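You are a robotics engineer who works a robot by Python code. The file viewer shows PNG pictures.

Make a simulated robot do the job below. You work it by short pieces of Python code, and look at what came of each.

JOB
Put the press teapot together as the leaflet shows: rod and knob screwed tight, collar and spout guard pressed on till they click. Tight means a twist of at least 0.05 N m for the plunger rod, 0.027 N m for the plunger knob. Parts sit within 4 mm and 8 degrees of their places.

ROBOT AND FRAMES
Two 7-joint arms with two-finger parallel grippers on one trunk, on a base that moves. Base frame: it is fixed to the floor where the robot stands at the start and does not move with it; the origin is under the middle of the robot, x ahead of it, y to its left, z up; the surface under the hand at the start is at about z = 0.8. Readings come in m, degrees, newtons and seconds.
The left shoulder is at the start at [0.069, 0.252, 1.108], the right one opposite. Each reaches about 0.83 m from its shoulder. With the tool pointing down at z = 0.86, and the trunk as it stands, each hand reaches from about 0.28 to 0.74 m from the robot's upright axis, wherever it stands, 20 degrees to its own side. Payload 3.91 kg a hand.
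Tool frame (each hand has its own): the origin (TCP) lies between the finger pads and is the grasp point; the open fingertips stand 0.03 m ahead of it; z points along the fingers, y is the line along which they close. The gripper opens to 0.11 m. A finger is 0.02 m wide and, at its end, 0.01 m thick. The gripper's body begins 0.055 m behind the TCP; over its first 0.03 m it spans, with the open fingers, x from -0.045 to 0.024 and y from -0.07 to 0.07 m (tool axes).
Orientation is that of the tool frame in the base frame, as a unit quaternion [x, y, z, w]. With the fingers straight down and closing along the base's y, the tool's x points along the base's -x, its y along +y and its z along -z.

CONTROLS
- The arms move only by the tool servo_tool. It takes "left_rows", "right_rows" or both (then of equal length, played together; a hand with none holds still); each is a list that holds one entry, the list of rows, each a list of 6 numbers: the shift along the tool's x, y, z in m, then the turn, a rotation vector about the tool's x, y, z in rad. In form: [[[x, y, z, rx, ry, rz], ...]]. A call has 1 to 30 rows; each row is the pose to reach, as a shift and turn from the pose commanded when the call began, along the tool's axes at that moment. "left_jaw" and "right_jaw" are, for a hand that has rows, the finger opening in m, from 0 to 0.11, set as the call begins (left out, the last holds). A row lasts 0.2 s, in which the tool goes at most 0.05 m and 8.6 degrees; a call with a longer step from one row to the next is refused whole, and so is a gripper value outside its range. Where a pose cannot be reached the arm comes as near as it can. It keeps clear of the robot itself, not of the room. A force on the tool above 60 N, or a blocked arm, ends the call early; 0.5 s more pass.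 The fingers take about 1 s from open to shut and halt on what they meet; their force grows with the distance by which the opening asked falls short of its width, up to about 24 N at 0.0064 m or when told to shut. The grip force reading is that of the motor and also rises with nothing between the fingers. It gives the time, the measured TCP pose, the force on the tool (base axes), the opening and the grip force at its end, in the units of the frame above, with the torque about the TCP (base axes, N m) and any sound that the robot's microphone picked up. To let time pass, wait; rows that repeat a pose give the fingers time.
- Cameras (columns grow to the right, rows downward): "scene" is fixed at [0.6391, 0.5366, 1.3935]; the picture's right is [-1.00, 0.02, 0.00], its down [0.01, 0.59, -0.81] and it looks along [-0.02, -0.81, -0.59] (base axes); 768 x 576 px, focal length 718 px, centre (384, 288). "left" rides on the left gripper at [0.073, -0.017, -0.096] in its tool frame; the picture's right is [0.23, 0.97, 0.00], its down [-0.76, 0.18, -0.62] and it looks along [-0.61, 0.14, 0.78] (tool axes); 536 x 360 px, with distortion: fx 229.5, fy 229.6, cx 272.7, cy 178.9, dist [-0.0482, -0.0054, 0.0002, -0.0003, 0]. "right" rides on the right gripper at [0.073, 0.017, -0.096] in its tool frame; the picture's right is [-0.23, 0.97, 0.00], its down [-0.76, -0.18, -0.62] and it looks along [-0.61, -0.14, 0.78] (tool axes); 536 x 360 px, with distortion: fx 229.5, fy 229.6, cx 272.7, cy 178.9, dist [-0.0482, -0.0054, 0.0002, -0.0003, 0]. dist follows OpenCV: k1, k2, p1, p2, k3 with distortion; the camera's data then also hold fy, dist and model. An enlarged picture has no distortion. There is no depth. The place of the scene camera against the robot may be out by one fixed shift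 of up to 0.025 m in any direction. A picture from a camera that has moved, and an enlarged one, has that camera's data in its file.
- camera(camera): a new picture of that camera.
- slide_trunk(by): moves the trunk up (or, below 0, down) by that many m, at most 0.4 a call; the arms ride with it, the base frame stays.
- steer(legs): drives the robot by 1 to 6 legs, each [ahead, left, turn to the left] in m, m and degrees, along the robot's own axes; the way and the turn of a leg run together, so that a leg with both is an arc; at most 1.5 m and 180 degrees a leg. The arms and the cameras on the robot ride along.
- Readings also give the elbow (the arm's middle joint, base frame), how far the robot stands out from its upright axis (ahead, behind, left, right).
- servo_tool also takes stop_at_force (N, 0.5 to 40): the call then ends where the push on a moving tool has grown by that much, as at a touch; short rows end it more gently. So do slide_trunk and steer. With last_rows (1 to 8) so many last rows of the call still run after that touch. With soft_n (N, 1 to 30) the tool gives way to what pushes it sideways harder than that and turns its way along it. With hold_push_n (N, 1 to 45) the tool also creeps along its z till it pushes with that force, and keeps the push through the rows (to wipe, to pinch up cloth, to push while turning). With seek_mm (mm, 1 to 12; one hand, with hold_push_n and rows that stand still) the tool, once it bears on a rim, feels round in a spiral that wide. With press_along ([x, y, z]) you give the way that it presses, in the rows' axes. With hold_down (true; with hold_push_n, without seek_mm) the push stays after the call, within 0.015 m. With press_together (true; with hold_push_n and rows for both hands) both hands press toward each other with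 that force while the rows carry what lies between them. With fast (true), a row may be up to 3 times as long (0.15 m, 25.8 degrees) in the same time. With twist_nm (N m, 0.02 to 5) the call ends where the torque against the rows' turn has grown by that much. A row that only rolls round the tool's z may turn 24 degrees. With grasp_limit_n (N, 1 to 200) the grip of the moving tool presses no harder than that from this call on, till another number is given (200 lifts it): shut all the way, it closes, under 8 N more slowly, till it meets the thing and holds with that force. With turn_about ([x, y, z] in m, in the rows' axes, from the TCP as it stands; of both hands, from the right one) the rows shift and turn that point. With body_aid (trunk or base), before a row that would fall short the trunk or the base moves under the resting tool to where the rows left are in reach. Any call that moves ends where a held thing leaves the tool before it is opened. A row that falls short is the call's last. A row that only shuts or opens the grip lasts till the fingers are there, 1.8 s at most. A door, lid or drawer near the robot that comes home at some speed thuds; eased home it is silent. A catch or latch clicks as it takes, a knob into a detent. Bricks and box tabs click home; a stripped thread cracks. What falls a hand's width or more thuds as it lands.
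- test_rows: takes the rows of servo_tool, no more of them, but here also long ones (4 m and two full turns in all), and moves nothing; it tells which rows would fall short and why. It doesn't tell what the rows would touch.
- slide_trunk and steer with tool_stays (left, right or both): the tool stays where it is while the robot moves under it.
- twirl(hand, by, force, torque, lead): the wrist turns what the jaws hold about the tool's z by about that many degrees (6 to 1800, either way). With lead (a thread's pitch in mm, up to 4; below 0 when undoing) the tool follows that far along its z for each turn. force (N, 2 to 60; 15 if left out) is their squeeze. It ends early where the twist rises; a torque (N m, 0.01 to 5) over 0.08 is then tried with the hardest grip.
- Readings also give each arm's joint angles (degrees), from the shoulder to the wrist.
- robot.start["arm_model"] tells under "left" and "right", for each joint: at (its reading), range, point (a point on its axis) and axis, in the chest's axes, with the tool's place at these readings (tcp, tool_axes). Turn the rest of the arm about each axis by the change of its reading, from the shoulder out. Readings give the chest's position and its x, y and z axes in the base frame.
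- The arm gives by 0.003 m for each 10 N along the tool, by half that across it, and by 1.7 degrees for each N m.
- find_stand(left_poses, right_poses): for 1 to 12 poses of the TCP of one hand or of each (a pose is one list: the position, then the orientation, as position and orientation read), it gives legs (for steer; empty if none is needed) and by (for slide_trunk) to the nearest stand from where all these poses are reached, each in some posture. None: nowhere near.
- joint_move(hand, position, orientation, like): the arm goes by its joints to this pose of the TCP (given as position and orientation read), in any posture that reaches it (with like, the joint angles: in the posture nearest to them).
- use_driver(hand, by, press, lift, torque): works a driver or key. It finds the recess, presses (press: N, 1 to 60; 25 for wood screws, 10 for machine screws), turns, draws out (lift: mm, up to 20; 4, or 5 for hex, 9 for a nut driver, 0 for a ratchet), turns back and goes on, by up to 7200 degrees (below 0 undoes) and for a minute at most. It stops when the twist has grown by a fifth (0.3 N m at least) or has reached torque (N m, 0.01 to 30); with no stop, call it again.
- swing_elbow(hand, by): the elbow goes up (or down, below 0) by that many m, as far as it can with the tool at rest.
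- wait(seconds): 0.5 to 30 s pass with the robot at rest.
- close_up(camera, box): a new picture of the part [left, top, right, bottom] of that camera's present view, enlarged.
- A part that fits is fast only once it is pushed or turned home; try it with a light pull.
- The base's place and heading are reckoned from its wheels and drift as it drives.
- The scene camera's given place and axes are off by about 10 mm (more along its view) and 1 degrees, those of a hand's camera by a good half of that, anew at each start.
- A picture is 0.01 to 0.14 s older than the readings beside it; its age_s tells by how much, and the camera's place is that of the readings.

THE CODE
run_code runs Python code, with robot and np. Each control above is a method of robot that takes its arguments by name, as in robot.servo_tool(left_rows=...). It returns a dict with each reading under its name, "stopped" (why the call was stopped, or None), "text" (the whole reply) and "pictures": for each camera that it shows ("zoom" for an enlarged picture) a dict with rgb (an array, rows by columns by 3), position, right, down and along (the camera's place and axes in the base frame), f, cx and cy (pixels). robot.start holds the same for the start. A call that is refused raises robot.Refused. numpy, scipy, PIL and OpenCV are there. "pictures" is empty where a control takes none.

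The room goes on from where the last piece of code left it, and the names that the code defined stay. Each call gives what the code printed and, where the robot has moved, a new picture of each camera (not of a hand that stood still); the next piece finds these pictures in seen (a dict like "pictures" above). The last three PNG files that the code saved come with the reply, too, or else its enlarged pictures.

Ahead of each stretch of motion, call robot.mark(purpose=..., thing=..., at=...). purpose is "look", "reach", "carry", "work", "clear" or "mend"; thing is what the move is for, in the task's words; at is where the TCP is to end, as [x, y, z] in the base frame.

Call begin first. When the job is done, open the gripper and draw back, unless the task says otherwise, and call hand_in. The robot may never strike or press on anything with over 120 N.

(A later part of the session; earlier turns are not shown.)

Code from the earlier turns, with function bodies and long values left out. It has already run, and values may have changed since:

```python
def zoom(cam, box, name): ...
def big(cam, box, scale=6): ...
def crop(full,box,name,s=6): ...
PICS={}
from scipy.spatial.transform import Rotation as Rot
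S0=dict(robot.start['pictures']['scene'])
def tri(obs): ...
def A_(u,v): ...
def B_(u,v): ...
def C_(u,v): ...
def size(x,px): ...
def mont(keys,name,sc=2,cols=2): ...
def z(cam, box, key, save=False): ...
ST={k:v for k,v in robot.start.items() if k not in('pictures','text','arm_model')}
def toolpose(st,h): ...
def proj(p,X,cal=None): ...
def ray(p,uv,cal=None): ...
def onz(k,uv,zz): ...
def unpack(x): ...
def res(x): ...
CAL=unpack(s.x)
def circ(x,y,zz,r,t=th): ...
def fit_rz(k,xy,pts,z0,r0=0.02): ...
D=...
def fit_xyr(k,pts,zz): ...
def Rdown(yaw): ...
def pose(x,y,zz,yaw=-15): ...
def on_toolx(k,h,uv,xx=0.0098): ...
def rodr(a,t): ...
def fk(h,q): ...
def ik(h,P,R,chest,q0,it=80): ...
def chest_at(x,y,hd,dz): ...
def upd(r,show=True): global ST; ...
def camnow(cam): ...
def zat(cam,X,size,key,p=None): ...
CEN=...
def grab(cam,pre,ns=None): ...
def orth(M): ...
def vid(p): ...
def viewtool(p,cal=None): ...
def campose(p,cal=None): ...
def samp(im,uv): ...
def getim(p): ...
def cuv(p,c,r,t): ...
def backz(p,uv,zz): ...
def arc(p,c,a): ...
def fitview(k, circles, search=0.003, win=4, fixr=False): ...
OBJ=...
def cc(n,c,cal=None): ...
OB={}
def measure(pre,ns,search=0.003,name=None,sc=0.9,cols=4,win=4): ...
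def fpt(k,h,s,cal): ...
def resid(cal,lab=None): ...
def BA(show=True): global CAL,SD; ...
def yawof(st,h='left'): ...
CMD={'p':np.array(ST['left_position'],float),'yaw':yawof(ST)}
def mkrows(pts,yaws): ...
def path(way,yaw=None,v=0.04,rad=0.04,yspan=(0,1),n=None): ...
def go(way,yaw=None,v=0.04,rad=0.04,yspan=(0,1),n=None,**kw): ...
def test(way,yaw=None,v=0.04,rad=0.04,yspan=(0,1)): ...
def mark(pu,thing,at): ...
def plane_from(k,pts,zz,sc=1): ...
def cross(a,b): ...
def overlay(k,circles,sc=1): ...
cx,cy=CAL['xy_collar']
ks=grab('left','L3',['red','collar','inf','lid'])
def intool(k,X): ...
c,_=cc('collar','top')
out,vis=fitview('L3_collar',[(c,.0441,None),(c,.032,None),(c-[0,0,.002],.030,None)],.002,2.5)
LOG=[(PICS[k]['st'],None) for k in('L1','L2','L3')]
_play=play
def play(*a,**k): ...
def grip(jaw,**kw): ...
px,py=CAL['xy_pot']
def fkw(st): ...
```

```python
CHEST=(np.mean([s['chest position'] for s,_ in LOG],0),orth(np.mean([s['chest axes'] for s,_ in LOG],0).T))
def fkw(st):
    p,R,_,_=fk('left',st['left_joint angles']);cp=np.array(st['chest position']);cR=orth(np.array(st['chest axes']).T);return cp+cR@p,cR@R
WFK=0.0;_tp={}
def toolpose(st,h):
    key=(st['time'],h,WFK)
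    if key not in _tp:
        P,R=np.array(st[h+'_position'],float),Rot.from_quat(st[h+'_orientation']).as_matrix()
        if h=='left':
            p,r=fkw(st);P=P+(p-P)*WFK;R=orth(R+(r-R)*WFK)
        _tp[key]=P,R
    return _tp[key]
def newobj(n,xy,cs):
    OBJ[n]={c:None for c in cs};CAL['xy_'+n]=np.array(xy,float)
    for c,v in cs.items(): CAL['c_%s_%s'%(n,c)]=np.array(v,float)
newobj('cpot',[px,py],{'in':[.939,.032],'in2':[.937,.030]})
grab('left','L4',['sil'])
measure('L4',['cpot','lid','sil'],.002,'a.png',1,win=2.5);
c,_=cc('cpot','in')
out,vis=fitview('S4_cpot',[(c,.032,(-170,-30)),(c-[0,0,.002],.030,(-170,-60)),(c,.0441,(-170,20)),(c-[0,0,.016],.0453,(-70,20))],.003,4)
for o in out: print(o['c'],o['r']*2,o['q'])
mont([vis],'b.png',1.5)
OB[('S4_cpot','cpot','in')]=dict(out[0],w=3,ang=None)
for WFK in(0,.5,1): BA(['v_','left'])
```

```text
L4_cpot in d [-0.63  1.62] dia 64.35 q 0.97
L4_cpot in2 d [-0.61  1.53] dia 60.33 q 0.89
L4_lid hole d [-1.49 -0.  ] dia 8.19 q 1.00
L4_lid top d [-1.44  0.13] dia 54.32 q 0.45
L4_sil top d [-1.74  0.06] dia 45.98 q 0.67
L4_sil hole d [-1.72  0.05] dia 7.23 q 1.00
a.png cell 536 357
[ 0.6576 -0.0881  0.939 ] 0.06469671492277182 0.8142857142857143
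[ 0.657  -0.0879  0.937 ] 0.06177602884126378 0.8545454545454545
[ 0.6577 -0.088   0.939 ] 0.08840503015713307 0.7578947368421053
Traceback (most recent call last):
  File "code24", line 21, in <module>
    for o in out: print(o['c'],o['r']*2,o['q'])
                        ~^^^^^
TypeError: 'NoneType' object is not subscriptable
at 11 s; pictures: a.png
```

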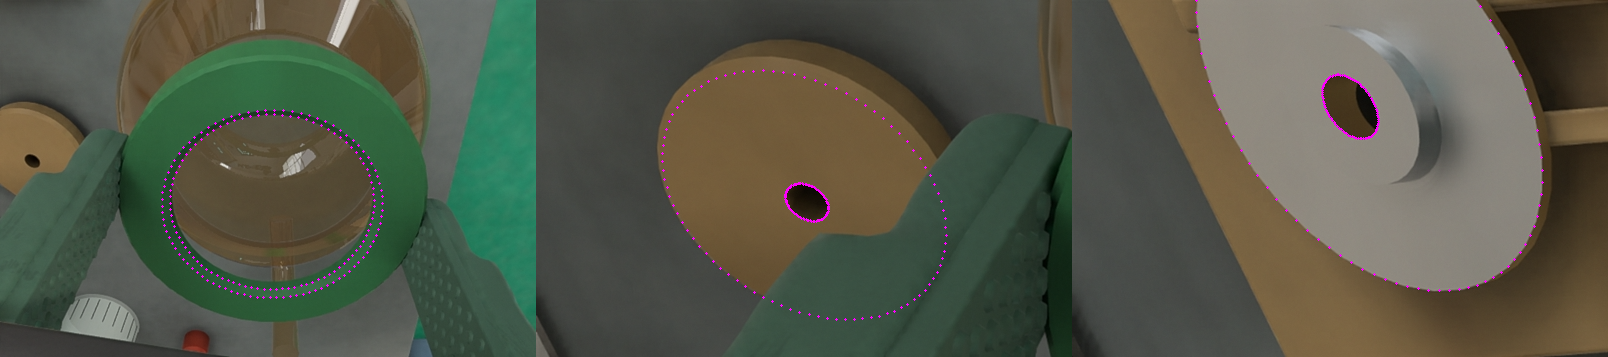

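```python
OB[('S4_cpot','cpot','in')]=dict(out[0],w=3,ang=None)
for WFK in(0,.5,1): print(WFK);BA(['v_','left','cpot'])
print(fit_rz('S4_cpot',CAL['xy_cpot'],[np.array([u-998,v])/1.3 for u,v in[(1480,583),(1300,550),(1190,420),(1640,555)]],.92,.045))
def potaxis():
    sp=plane_from('S0',[B_(763,775),B_(1184,765),B_(980,623),B_(970,923)],.8)
    ob=OB[('S0_pot','pot','rim')];sp2=(campose(S0)[0],onz('S0_pot',ob['uv'],.911),.04,0)
    for pts in ([(395,430),(420,560),(520,708),(640,780),(770,802),(900,775),(1000,710),(1062,575)],[(365,420),(378,340),(600,101),(700,88),(850,120),(1000,250),(1078,400),(770,820),(500,720),(390,560)],[(553,200),(565,320),(650,470),(830,543),(950,515)]):
        cross(plane_from('L2_pot',pts,.9,2.5),sp2)
potaxis();print(toolpose(ST,'left'))
```

```text
0
cost 28.2 n 240
left [ 0.45  0.9   1.55 -4.86 -5.97 -3.06] +- [0.27 0.28 0.33 1.51 1.34 1.33]
v_left_0.0 [ 0.19 -0.06 -0.11 -0.22 -0.84  0.66] +- [0.39 0.38 0.33 0.87 0.84 1.12]
v_left_2.4 [ 0.07  0.41 -0.27  0.49  1.12  1.46] +- [0.36 0.39 0.34 0.98 1.   0.99]
v_right_0.0 [-0.18  0.07  0.22  0.07 -0.04 -0.09] +- [0.39 0.38 0.39 1.17 1.18 1.14]
v_left_4.8 [-0.57 -0.38  0.16  0.54 -0.31 -2.38] +- [0.34 0.33 0.28 0.94 0.88 1.09]
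xy_cpot [656.89 -87.82] +- [0.4  0.41]
c_cpot_in [939.58  31.98] +- [0.46 0.17]
c_cpot_in2 [937.47  30.02] +- [0.53 0.17]
v_left_10.8 [ 0.44 -0.03 -0.01 -0.25 -0.38  0.53] +- [0.37 0.33 0.32 1.11 1.1  1.03]
0.5
cost 23.2 n 240
left [ 0.63  0.9   1.61 -5.03 -6.89 -3.34] +- [0.26 0.28 0.33 1.47 1.32 1.31]
v_left_0.0 [ 0.21 -0.07 -0.05 -0.15 -0.47  0.69] +- [0.39 0.38 0.32 0.87 0.81 1.12]
v_left_2.4 [ 0.1   0.28 -0.31  0.4   0.47  0.64] +- [0.35 0.36 0.34 0.96 0.92 0.87]
v_right_0.0 [-0.2   0.08  0.17  0.05 -0.04 -0.06] +- [0.39 0.38 0.39 1.17 1.18 1.14]
v_left_4.8 [-0.26 -0.27  0.09  0.25 -0.29 -1.24] +- [0.3  0.31 0.28 0.91 0.86 0.93]
xy_cpot [656.98 -87.95] +- [0.36 0.4 ]
c_cpot_in [939.14  31.98] +- [0.46 0.17]
c_cpot_in2 [937.02  30.01] +- [0.53 0.17]
v_left_10.8 [ 0.15 -0.02  0.08 -0.26 -0.27  0.6 ] +- [0.32 0.32 0.32 1.11 1.09 1.  ]
1
cost 21.8 n 240
left [ 0.82  0.89  1.68 -5.21 -7.8  -3.64] +- [0.26 0.28 0.32 1.46 1.32 1.3 ]
v_left_0.0 [ 0.22 -0.09 -0.   -0.07 -0.1   0.69] +- [0.39 0.38 0.32 0.86 0.79 1.12]
v_left_2.4 [ 0.12  0.15 -0.35  0.34 -0.13 -0.21] +- [0.35 0.34 0.35 0.95 0.91 0.82]
v_right_0.0 [-0.22  0.1   0.13  0.03 -0.03 -0.02] +- [0.39 0.38 0.38 1.17 1.18 1.14]
v_left_4.8 [ 0.02 -0.14  0.02 -0.09 -0.33 -0.24] +- [0.28 0.3  0.28 0.9  0.86 0.85]
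xy_cpot [657.08 -88.09] +- [0.35 0.4 ]
c_cpot_in [938.7   31.97] +- [0.46 0.17]
c_cpot_in2 [936.59  30.  ] +- [0.53 0.17]
v_left_10.8 [-0.15 -0.01  0.17 -0.27 -0.13  0.62] +- [0.32 0.32 0.32 1.11 1.08 0.99]
(array([0.9236, 0.0448]), array([-0.2691,  0.5789, -0.118 , -0.1918]))
[ 0.6564 -0.0895  0.9018] dia 75.6 [-0.1  0.   0.3 -0.1 -0.4 -0.1  0.8 -0.4] | z2 0.9148 dia 79.4
[ 0.6564 -0.0903  0.9036] dia 79.2 [ 0.  -0.4 -0.1 -0.   0.3 -0.3  0.3 -0.3  0.2  0.2] | z2 0.9142 dia 79.5
[ 0.6564 -0.0895  0.802 ] dia 80.9 [ 0.1 -0.2  0.2 -0.2  0.1] | z2 0.9148 dia 79.4
(array([ 0.657 , -0.0891,  0.9571]), array([[-0.5006, -0.8657, -0.0044],
       [-0.8657,  0.5006, -0.0032],
       [ 0.0049,  0.0022, -1.    ]]))
at 11 s; pictures: none, as the robot has not moved
```

```python
WFK=1.0
def tcp(): return toolpose(ST,'left')[0].copy()
def play(pts,ys,jaw=None,hold=0,show=True,**kw):
    pts=list(pts)+[pts[-1]]*hold;ys=list(ys)+[ys[-1]]*hold
    if jaw is not None: kw['left_jaw']=jaw
    r=upd(robot.servo_tool(left_rows=mkrows(pts,ys),**kw),False)
    P=tcp();y=yawof(ST);y+=360*round((ST['left_joint angles'][6]+100-y)/360)
    if r['stopped'] or 'hold_push_n' in kw or 'soft_n' in kw: CMD.update(p=P,yaw=y)
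    else: CMD.update(p=np.array(pts[-1]),yaw=ys[-1])
    if show: brief(r);print('   fk-cmd',np.round((P-CMD['p'])*1000,2),round(y-CMD['yaw'],2))
    LOG.append((dict(ST),dict(CMD)));return r
def brief(r):
    P,R=toolpose(ST,'left')
    print('t',ST['time'],'tcp',P,'yaw %.1f'%yawof(ST),'lean',np.round(np.degrees(R[:2,2]),2),'F',ST['left_force'],'T',ST['left_ft_torque'],'w',ST['left_gripper_width'],ST['left_gripper_force'],'q',ST['left_joint angles'])
    for l in r['text'].split('\n'):
        if not l.startswith(('right_','left_','chest','stands','trunk travel','robot x','time','left joints')): print('   |',l)
def sync(): 
    y=yawof(ST);y+=360*round((ST['left_joint angles'][6]+100-y)/360);CMD.update(p=tcp(),yaw=y)
sync()
T=CMD['p']+[-.0007,-.0015,0]
mark('work','collar',[T[0],T[1],.9387])
zs=[.954,.951,.9485,.946,.944,.942,.940,.938,.936,.934]
r=play([[T[0],T[1],q] for q in zs],[CMD['yaw']]*len(zs),stop_at_force=6)
```

```text
t 13.3 tcp [ 0.6557 -0.0901  0.94  ] yaw 59.9 lean [-0.05 -0.09] F [0.7, 0.2, 0.7] T [0.02, 0.04, -0.02] w 0.0878 23.6 q [126.4, 60.2, -94.6, 119.6, -86.0, 89.6, -38.6]
   | heard: snap
   | stopped in row 10 (left hand): the force on the tool changed by as much as was asked; the commanded pose now lies on the row's line, as far along as the tool got
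   fk-cmd [0. 0. 0.] 0.0
at 13 s; pictures: scene, left
```

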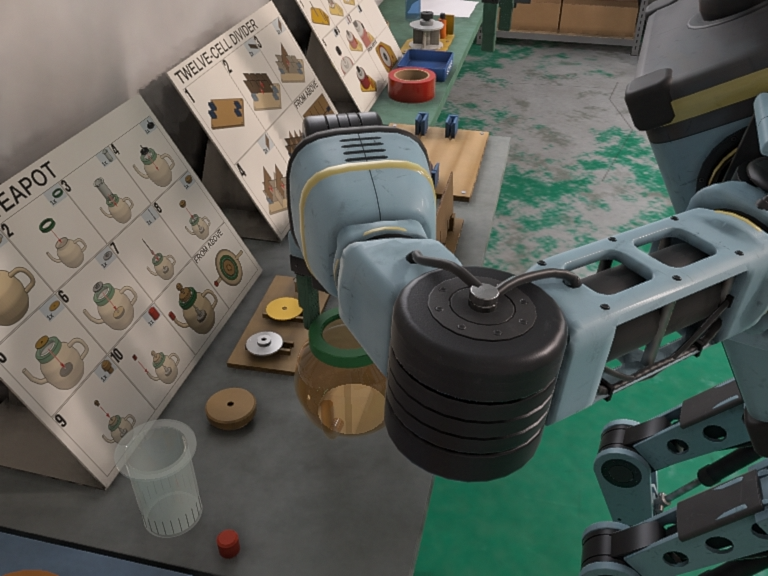

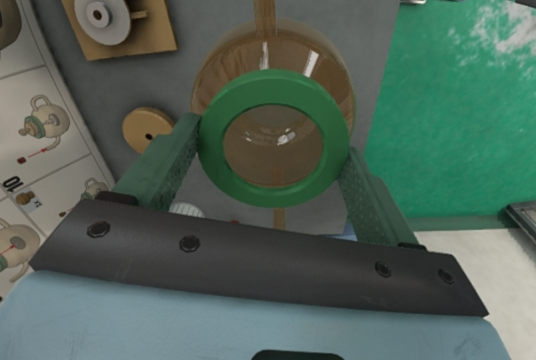

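```python
T=CMD['p'].copy()
r=play([T+[0,0,-.0025],T+[0,0,-.0045]],[CMD['yaw']]*2,hold=1)
r=play([T+[0,0,-.001],T+[0,0,.0008]],[CMD['yaw']]*2,hold=2)
CEN['cpot']=([px,py,.915],.11)
grab('left','L5',['cpot','lid','sil']);grab('scene','S5',['cpot']);mont(['L5_cpot','S5_cpot'],'a.png',1.2)
```

```text
t 14.0 tcp [ 0.6551 -0.0899  0.9399] yaw 59.9 lean [-0.05  0.02] F [-0.1, 1.0, 8.2] T [0.12, 0.19, 0.01] w 0.0878 23.9 q [126.2, 60.1, -94.5, 119.5, -86.1, 89.7, -38.6]
   fk-cmd [-0.57  0.17  4.44] -0.0
t 14.9 tcp [ 0.6552 -0.0899  0.9391] yaw 59.9 lean [-0.13 -0.08] F [-0.4, 0.6, -2.6] T [0.03, 0.04, -0.01] w 0.0878 24.2 q [126.2, 60.2, -94.4, 119.6, -86.0, 89.7, -38.6]
   fk-cmd [-0.49  0.18 -1.73] -0.01
a.png cell 922 691
at 15 s; pictures: scene, a.png
```

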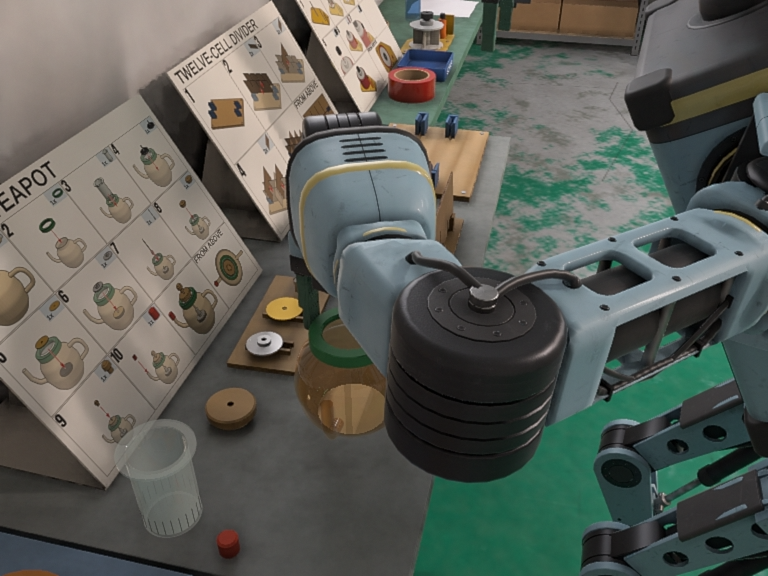

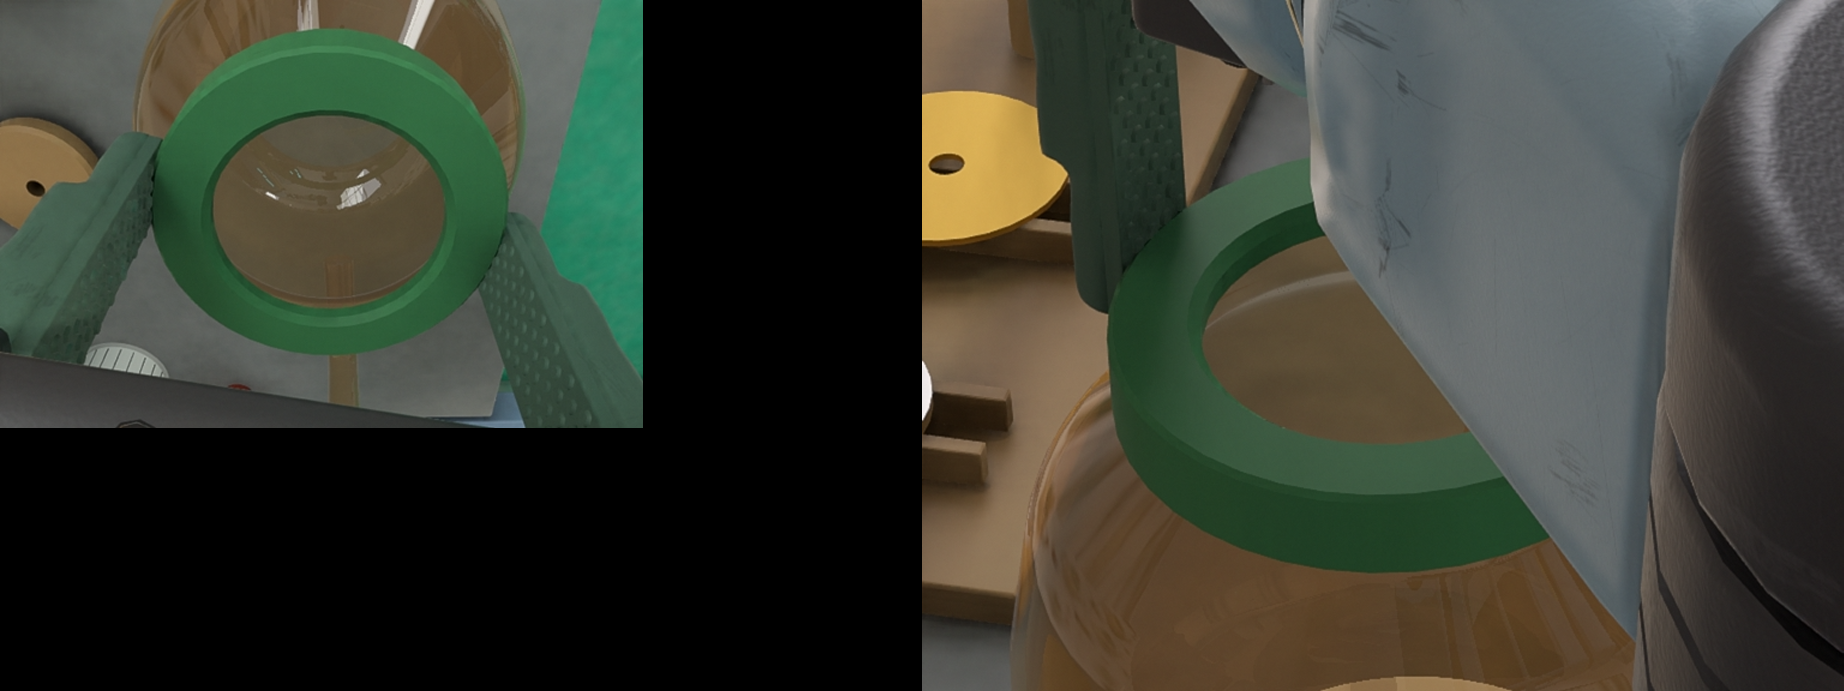

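```python
ix,iy=CAL['xy_inf'];iz=CAL['c_inf_top'][0];print(ix,iy,iz)
mark('clear','collar',T+[0,0,.03])
play([T],[CMD['yaw']],jaw=.1,show=False)
mark('reach','infuser',[ix,iy,iz+.024])
r=go([T+[0,0,.04],[ix,iy,.975],[ix,iy,iz+.024]],50,rad=[.025,.04],yspan=(.2,.8))
CEN['inf']=([ix,iy,iz-.005],.085)
grab('left','L6',['inf','red']);grab('scene','S6',['inf','cpot']);mont(['L6_inf','S6_inf'],'a.png',1.3)
```

```text
0.8375841302625573 0.04977438920562684 0.8977434274937857
t 17.9 tcp [0.8359 0.0504 0.9216] yaw 50.2 lean [-0.09 -0.22] F [-0.2, 0.7, 0.1] T [0.05, 0.0, 0.0] w 0.0999 0.2 q [121.1, 61.8, -92.5, 77.6, -88.7, 89.4, -91.8]
   fk-cmd [-1.64  0.58 -0.14] 0.2
a.png cell 998 749
at 18 s; pictures: scene, left, a.png
```

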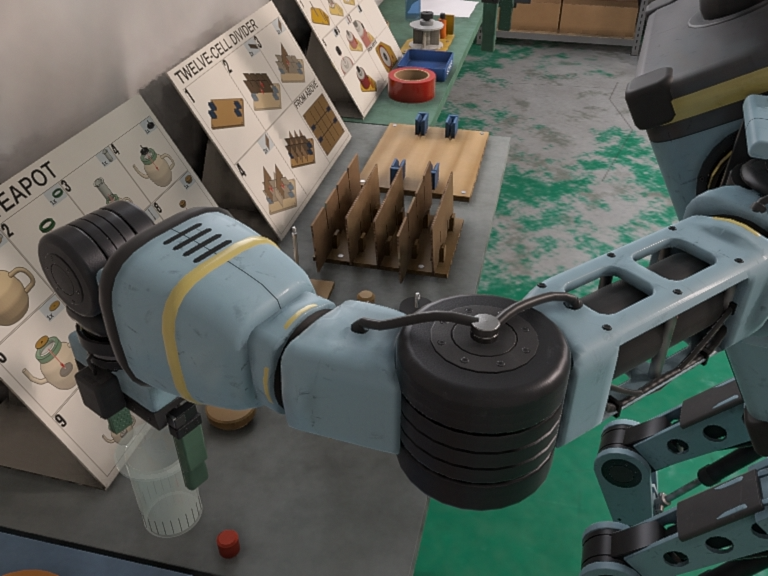

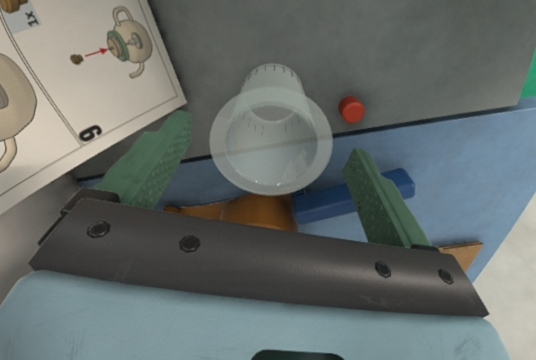

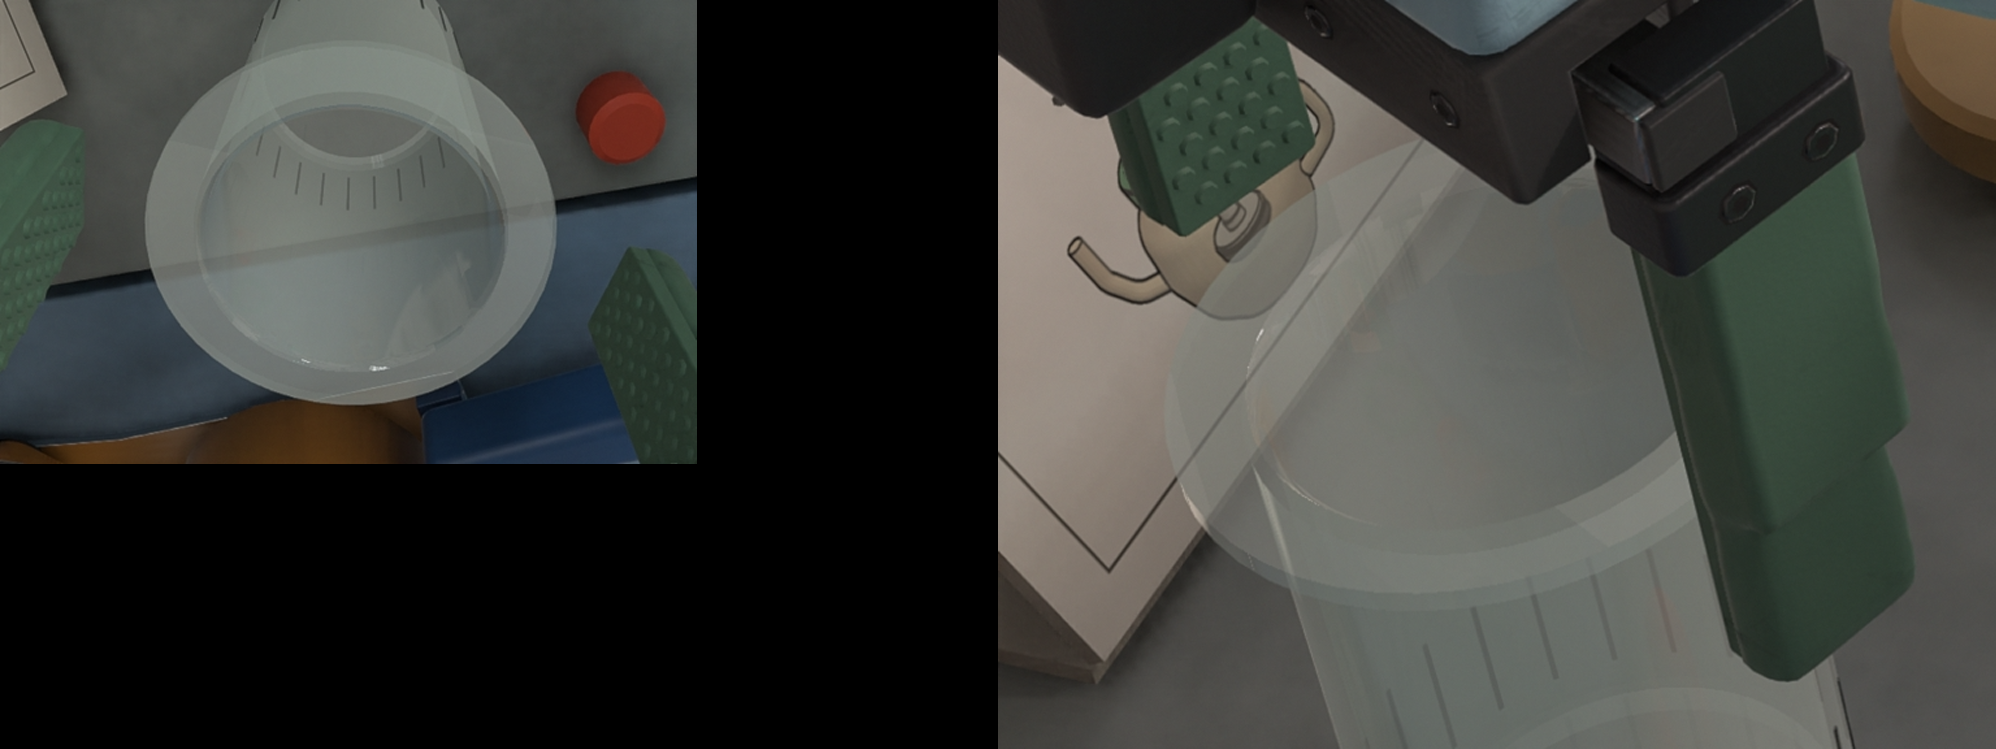

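```python
newobj('cseat',[.6555,-.089],{'in':[.9205,.032],'in2':[.9185,.030]})
PICS['L5_cseat']=PICS['L5_cpot']
measure('L5',['cseat','lid','sil'],.002,win=2.5)
measure('L6',['inf','red'],.002,win=2.5)
BA(['v_left_1','left','cseat','inf','red'])
c,_=cc('inf','top');print(intool('L6_inf',c)*1000)
out,vis=fitview('L6_inf',[(c,.037,None),(c,.028,None),(c-[0,0,.002],.0265,None)],.001,2.5)
for o in out: print(o['c'],o['r']*2,o['q'],intool('L6_inf',o['c'])*1000)
zat('left',[ix,iy,.803],.07,'t1')
mont(['L6_inf'],'a.png',3);mont([vis,'t1'],'b.png',1.7)
print(fit_rz('S0',c,D['inf']['bot'],.8),fit_rz('S0',c,D['inf']['fb'],.89),fit_rz('S0',c,[C_(400,779),C_(599,625),C_(283,700),C_(480,533)],.8))
```

```text
L5_cseat in d [-0.02  0.12] dia 63.97 q 0.98
L5_cseat in2 d [-0.03  0.02] dia 59.97 q 0.86
L5_lid hole d [-0.82  0.12] dia 8.14 q 1.00
L5_lid top d [-0.84  0.13] dia 53.73 q 0.51
L5_sil top d [-0.76  0.41] dia 45.79 q 0.70
L5_sil hole d [-0.75  0.44] dia 7.19 q 1.00
L6_inf top d [-0.44  0.25] dia 73.90 q 0.86
L6_red top d [-0.63  0.3 ] dia 15.90 q 0.94
cost 24.6 n 273
left [ 0.77  0.91  1.69 -4.95 -7.48 -3.96] +- [0.24 0.24 0.3  1.19 1.11 1.17]
xy_red [775.35  91.74] +- [0.38 0.39]
c_red_top [818.17   8.02] +- [0.5  0.06]
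xy_inf [837.26  49.89] +- [0.36 0.37]
c_inf_top [897.71  36.84] +- [0.43 0.09]
v_left_0.0 [ 0.19 -0.1  -0.01  0.06 -0.04  0.55] +- [0.38 0.37 0.31 0.84 0.77 1.06]
v_left_2.4 [ 0.13  0.2  -0.42  0.38 -0.06 -0.15] +- [0.35 0.34 0.34 0.92 0.91 0.74]
v_left_4.8 [-0.14 -0.11  0.01  0.14 -0.15 -0.12] +- [0.24 0.26 0.23 0.75 0.81 0.76]
v_left_10.8 [-0.33  0.09  0.11 -0.09  0.08  0.63] +- [0.25 0.27 0.28 1.05 1.03 0.93]
xy_cseat [655.68 -88.94] +- [ 3.64 11.51]
c_cseat_in [920.64  32.04] +- [18.58  5.22]
c_cseat_in2 [918.48  30.08] +- [18.93  4.9 ]
v_left_14.9 [ 0.13 -0.17  0.37 -0.22 -0.56  0.  ] +- [0.27 0.27 0.3  1.06 1.14 0.92]
v_left_17.9 [ 0.17 -0.01 -0.21 -0.06 -0.17 -0.03] +- [0.31 0.32 0.32 1.07 1.16 1.13]
[-0.4712 -1.1289 23.6899]
[0.8373 0.0499 0.8977] 0.07378515857451848 0.8611111111111112 [-0.4768 -1.1306 23.6899]
[0.8372 0.0499 0.8977] 0.0556956507247952 0.8944444444444445 [-0.429  -1.128  23.6901]
[0.8376 0.0503 0.8957] 0.053703825956121394 0.48333333333333334 [-1.022  -1.1031 25.6878]
a.png cell 1608 1071
b.png cell 911 607
(array([0.8021, 0.029 ]), array([-0.004 ,  0.0392, -0.0352])) (array([0.8977, 0.037 ]), array([-0.1037,  0.3971, -0.2934])) (array([0.8009, 0.0254]), array([-0.6556,  0.8172,  0.3262, -0.4877]))
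at 18 s; pictures: a.png, b.png
```

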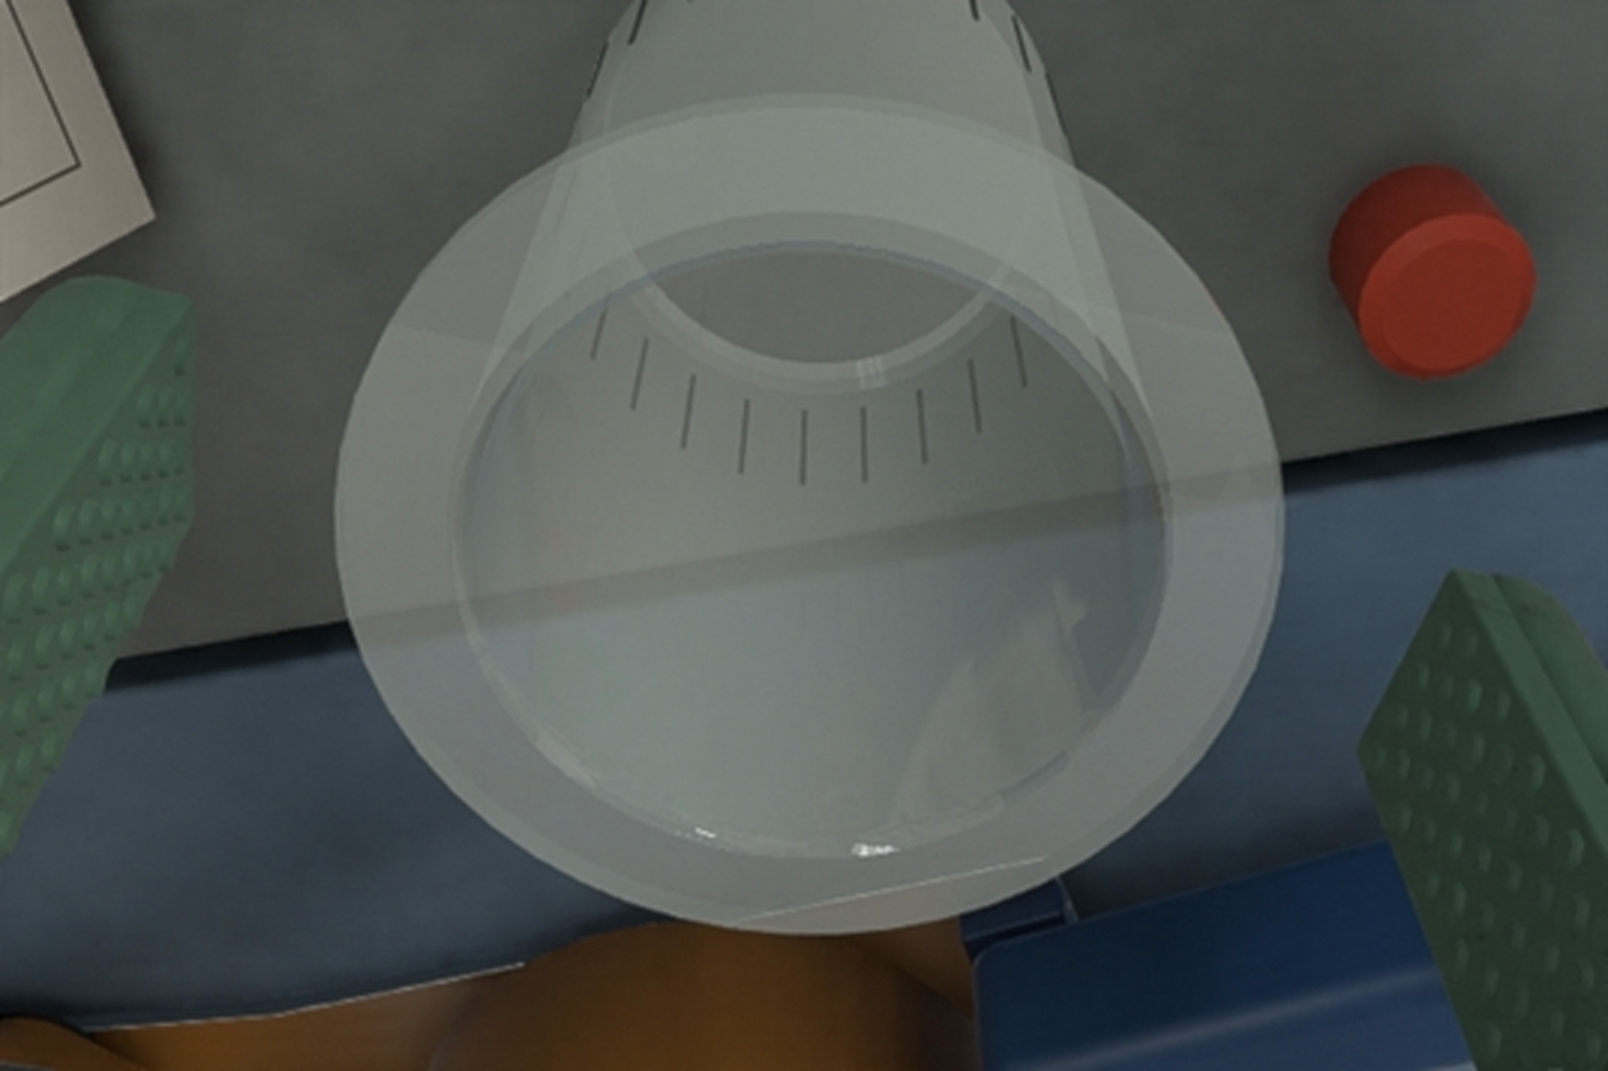

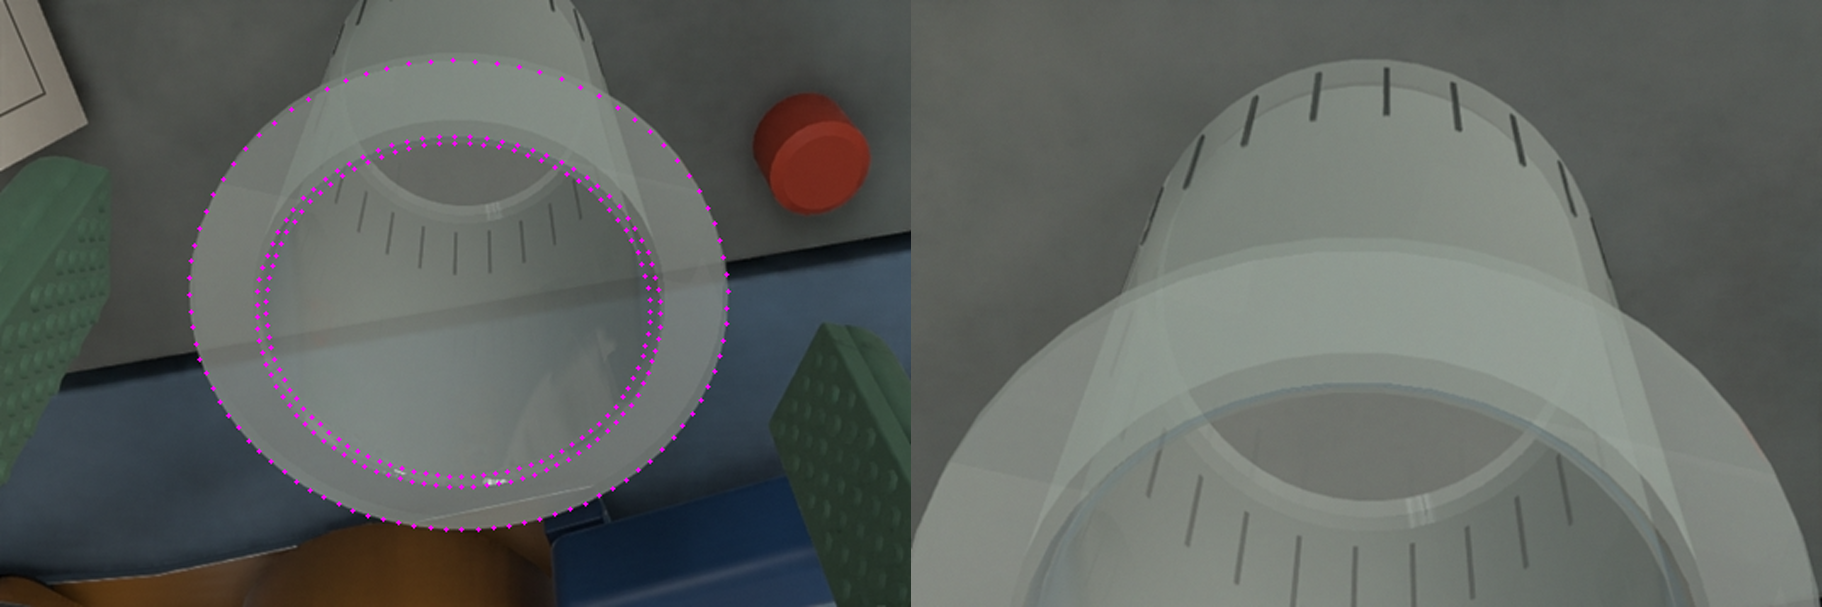

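```python
def tool2w(v): return Rdown(CMD['yaw']).as_matrix()@np.array(v,float)
sync()
T=CMD['p']+tool2w([-.00045,-.0011,0])
r=play([T],[CMD['yaw']],jaw=0.0)
px,py=CAL['xy_cseat']
if ST['left_gripper_width']>.068:
    mark('carry','infuser',[px,py,1.052])
    r=go([[T[0],T[1],1.064],[px,py,1.064],[px,py,1.052]],65,rad=[.07,.04],yspan=(.2,.9))
    CEN['ih']=([px,py,1.028],.085)
    grab('left','L7',['ih','cpot','lid','sil','yel']);grab('scene','S7',['cpot']);mont(['L7_ih','L7_cpot'],'a.png',1.7);mont(['S7_cpot'],'b.png',1.5)
```

```text
t 18.9 tcp [0.8378 0.0512 0.9214] yaw 50.2 lean [-0.1  -0.19] F [0.5, 0.5, -0.7] T [-0.03, 0.0, 0.0] w 0.0732 23.6 q [123.0, 61.5, -95.2, 77.2, -87.6, 88.6, -92.0]
   fk-cmd [ 0.75  1.21 -0.16] -0.01
t 20.3 tcp [0.8336 0.0476 1.0264] yaw 52.3 lean [-0.12  0.05] F [0.0, 0.0, -0.3] T [-0.06, 0.0, -0.01] w 0.0 18.8 q [132.0, 59.6, -90.4, 75.1, -86.4, 102.1, -89.6]
   | stopped in row 4 (left hand): the held thing left the tool; the commanded pose is now the measured one
   fk-cmd [0. 0. 0.] 0.0
Traceback (most recent call last):
  File "code30", line 10, in <module>
    grab('left','L7',['ih','cpot','lid','sil','yel']);grab('scene','S7',['cpot']);mont(['L7_ih','L7_cpot'],'a.png',1.7);mont(['S7_cpot'],'b.png',1.5)
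                                                                                  ~~~~^^^^^^^^^^^^^^^^^^^^^^^^^^^^^^^^^
  File "code7", line 2, in mont
    ims=[cv2.resize(PICS[k]['rgb'] if isinstance(k,str) else k,None,fx=sc,fy=sc,interpolation=cv2.INTER_CUBIC) for k in keys]
                    ~~~~^^^
KeyError: 'L7_ih'
at 20 s; pictures: scene, left, 157_zoom.png, 158_zoom.png, 160_zoom.png
```

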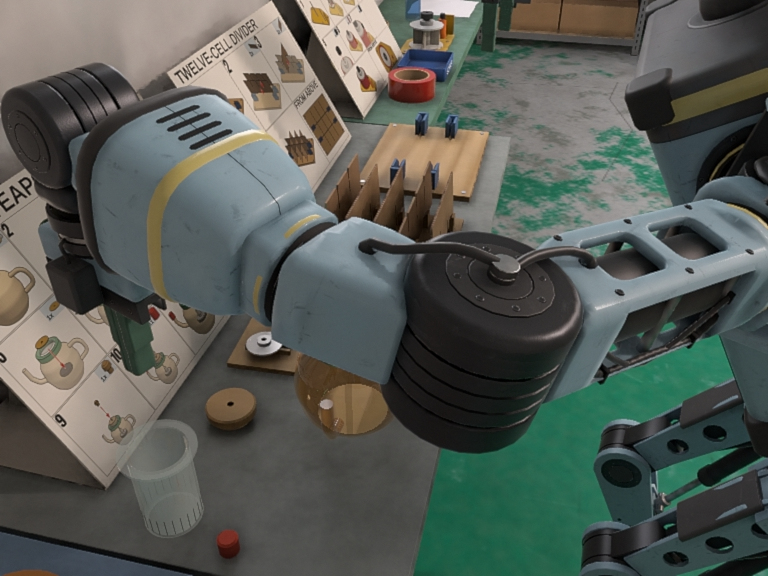

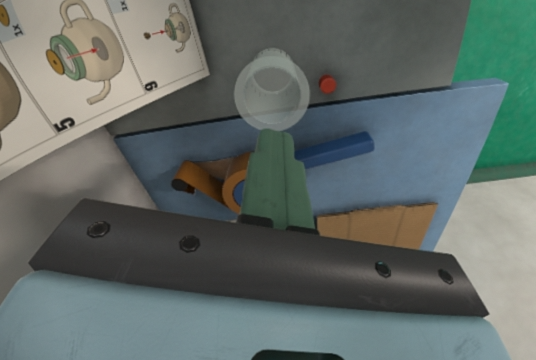

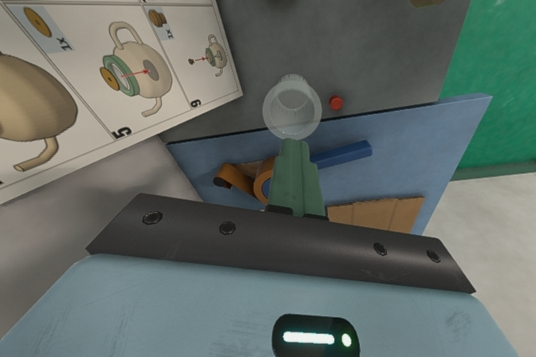

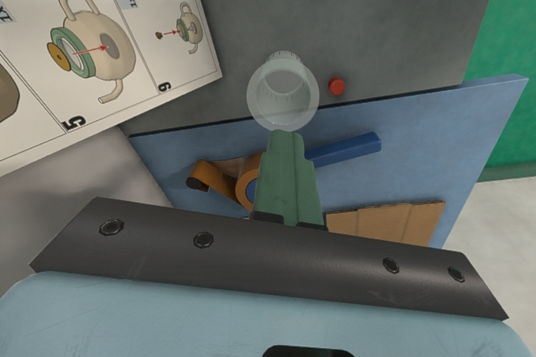

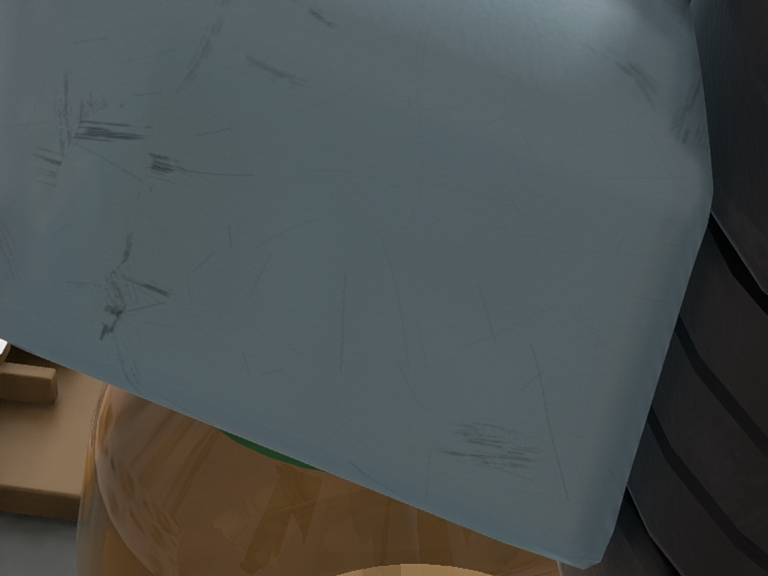

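```python
P,R=toolpose(ST,'left')
zat('left',P+R@[0,0,.02],.05,'L7_f');zat('scene',P+R@[0,0,.005],.07,'S7_f')
grab('left','L7',['inf','red','lid']);grab('scene','S7',['inf'])
mont(['L7_f','S7_f'],'a.png',1.3)
c,_=cc('inf','top');vs=[]
for k in('L7_inf','S7_inf','S0_inf'):
    out,vis=fitview(k,[(c,.037,None)],.003,3);print(out,(out[0]['c']-c)*1000);vs.append(vis)
mont(vs[:2],'b.png',1.3)
measure('L7',['red'],.002)
```

```text
a.png cell 998 749
[{'c': array([0.8369, 0.0511, 0.8977]), 'r': np.float64(0.03705086968413137), 'uv': array([272.1925, 200.977 ]), 'ang': np.float64(0.15630961115775588), 'q': np.float64(0.8277777777777777)}] [-0.3954  1.2476  0.    ]
[{'c': array([0.836 , 0.0502, 0.8977]), 'r': np.float64(0.03692100275515169), 'uv': array([392.34  , 264.7527]), 'ang': np.float64(0.051476457963867406), 'q': np.float64(0.9166666666666666)}] [-1.219   0.3227  0.    ]
[{'c': array([0.8373, 0.0499, 0.8977]), 'r': np.float64(0.0369345405792798), 'uv': array([355.9667, 148.8848]), 'ang': np.float64(0.051453552873834116), 'q': np.float64(0.9111111111111111)}] [ 0.0744 -0.0317  0.    ]
b.png cell 998 749
L7_red top d [0.82 1.15] dia 15.89 q 0.94
at 20 s; pictures: a.png, b.png
```

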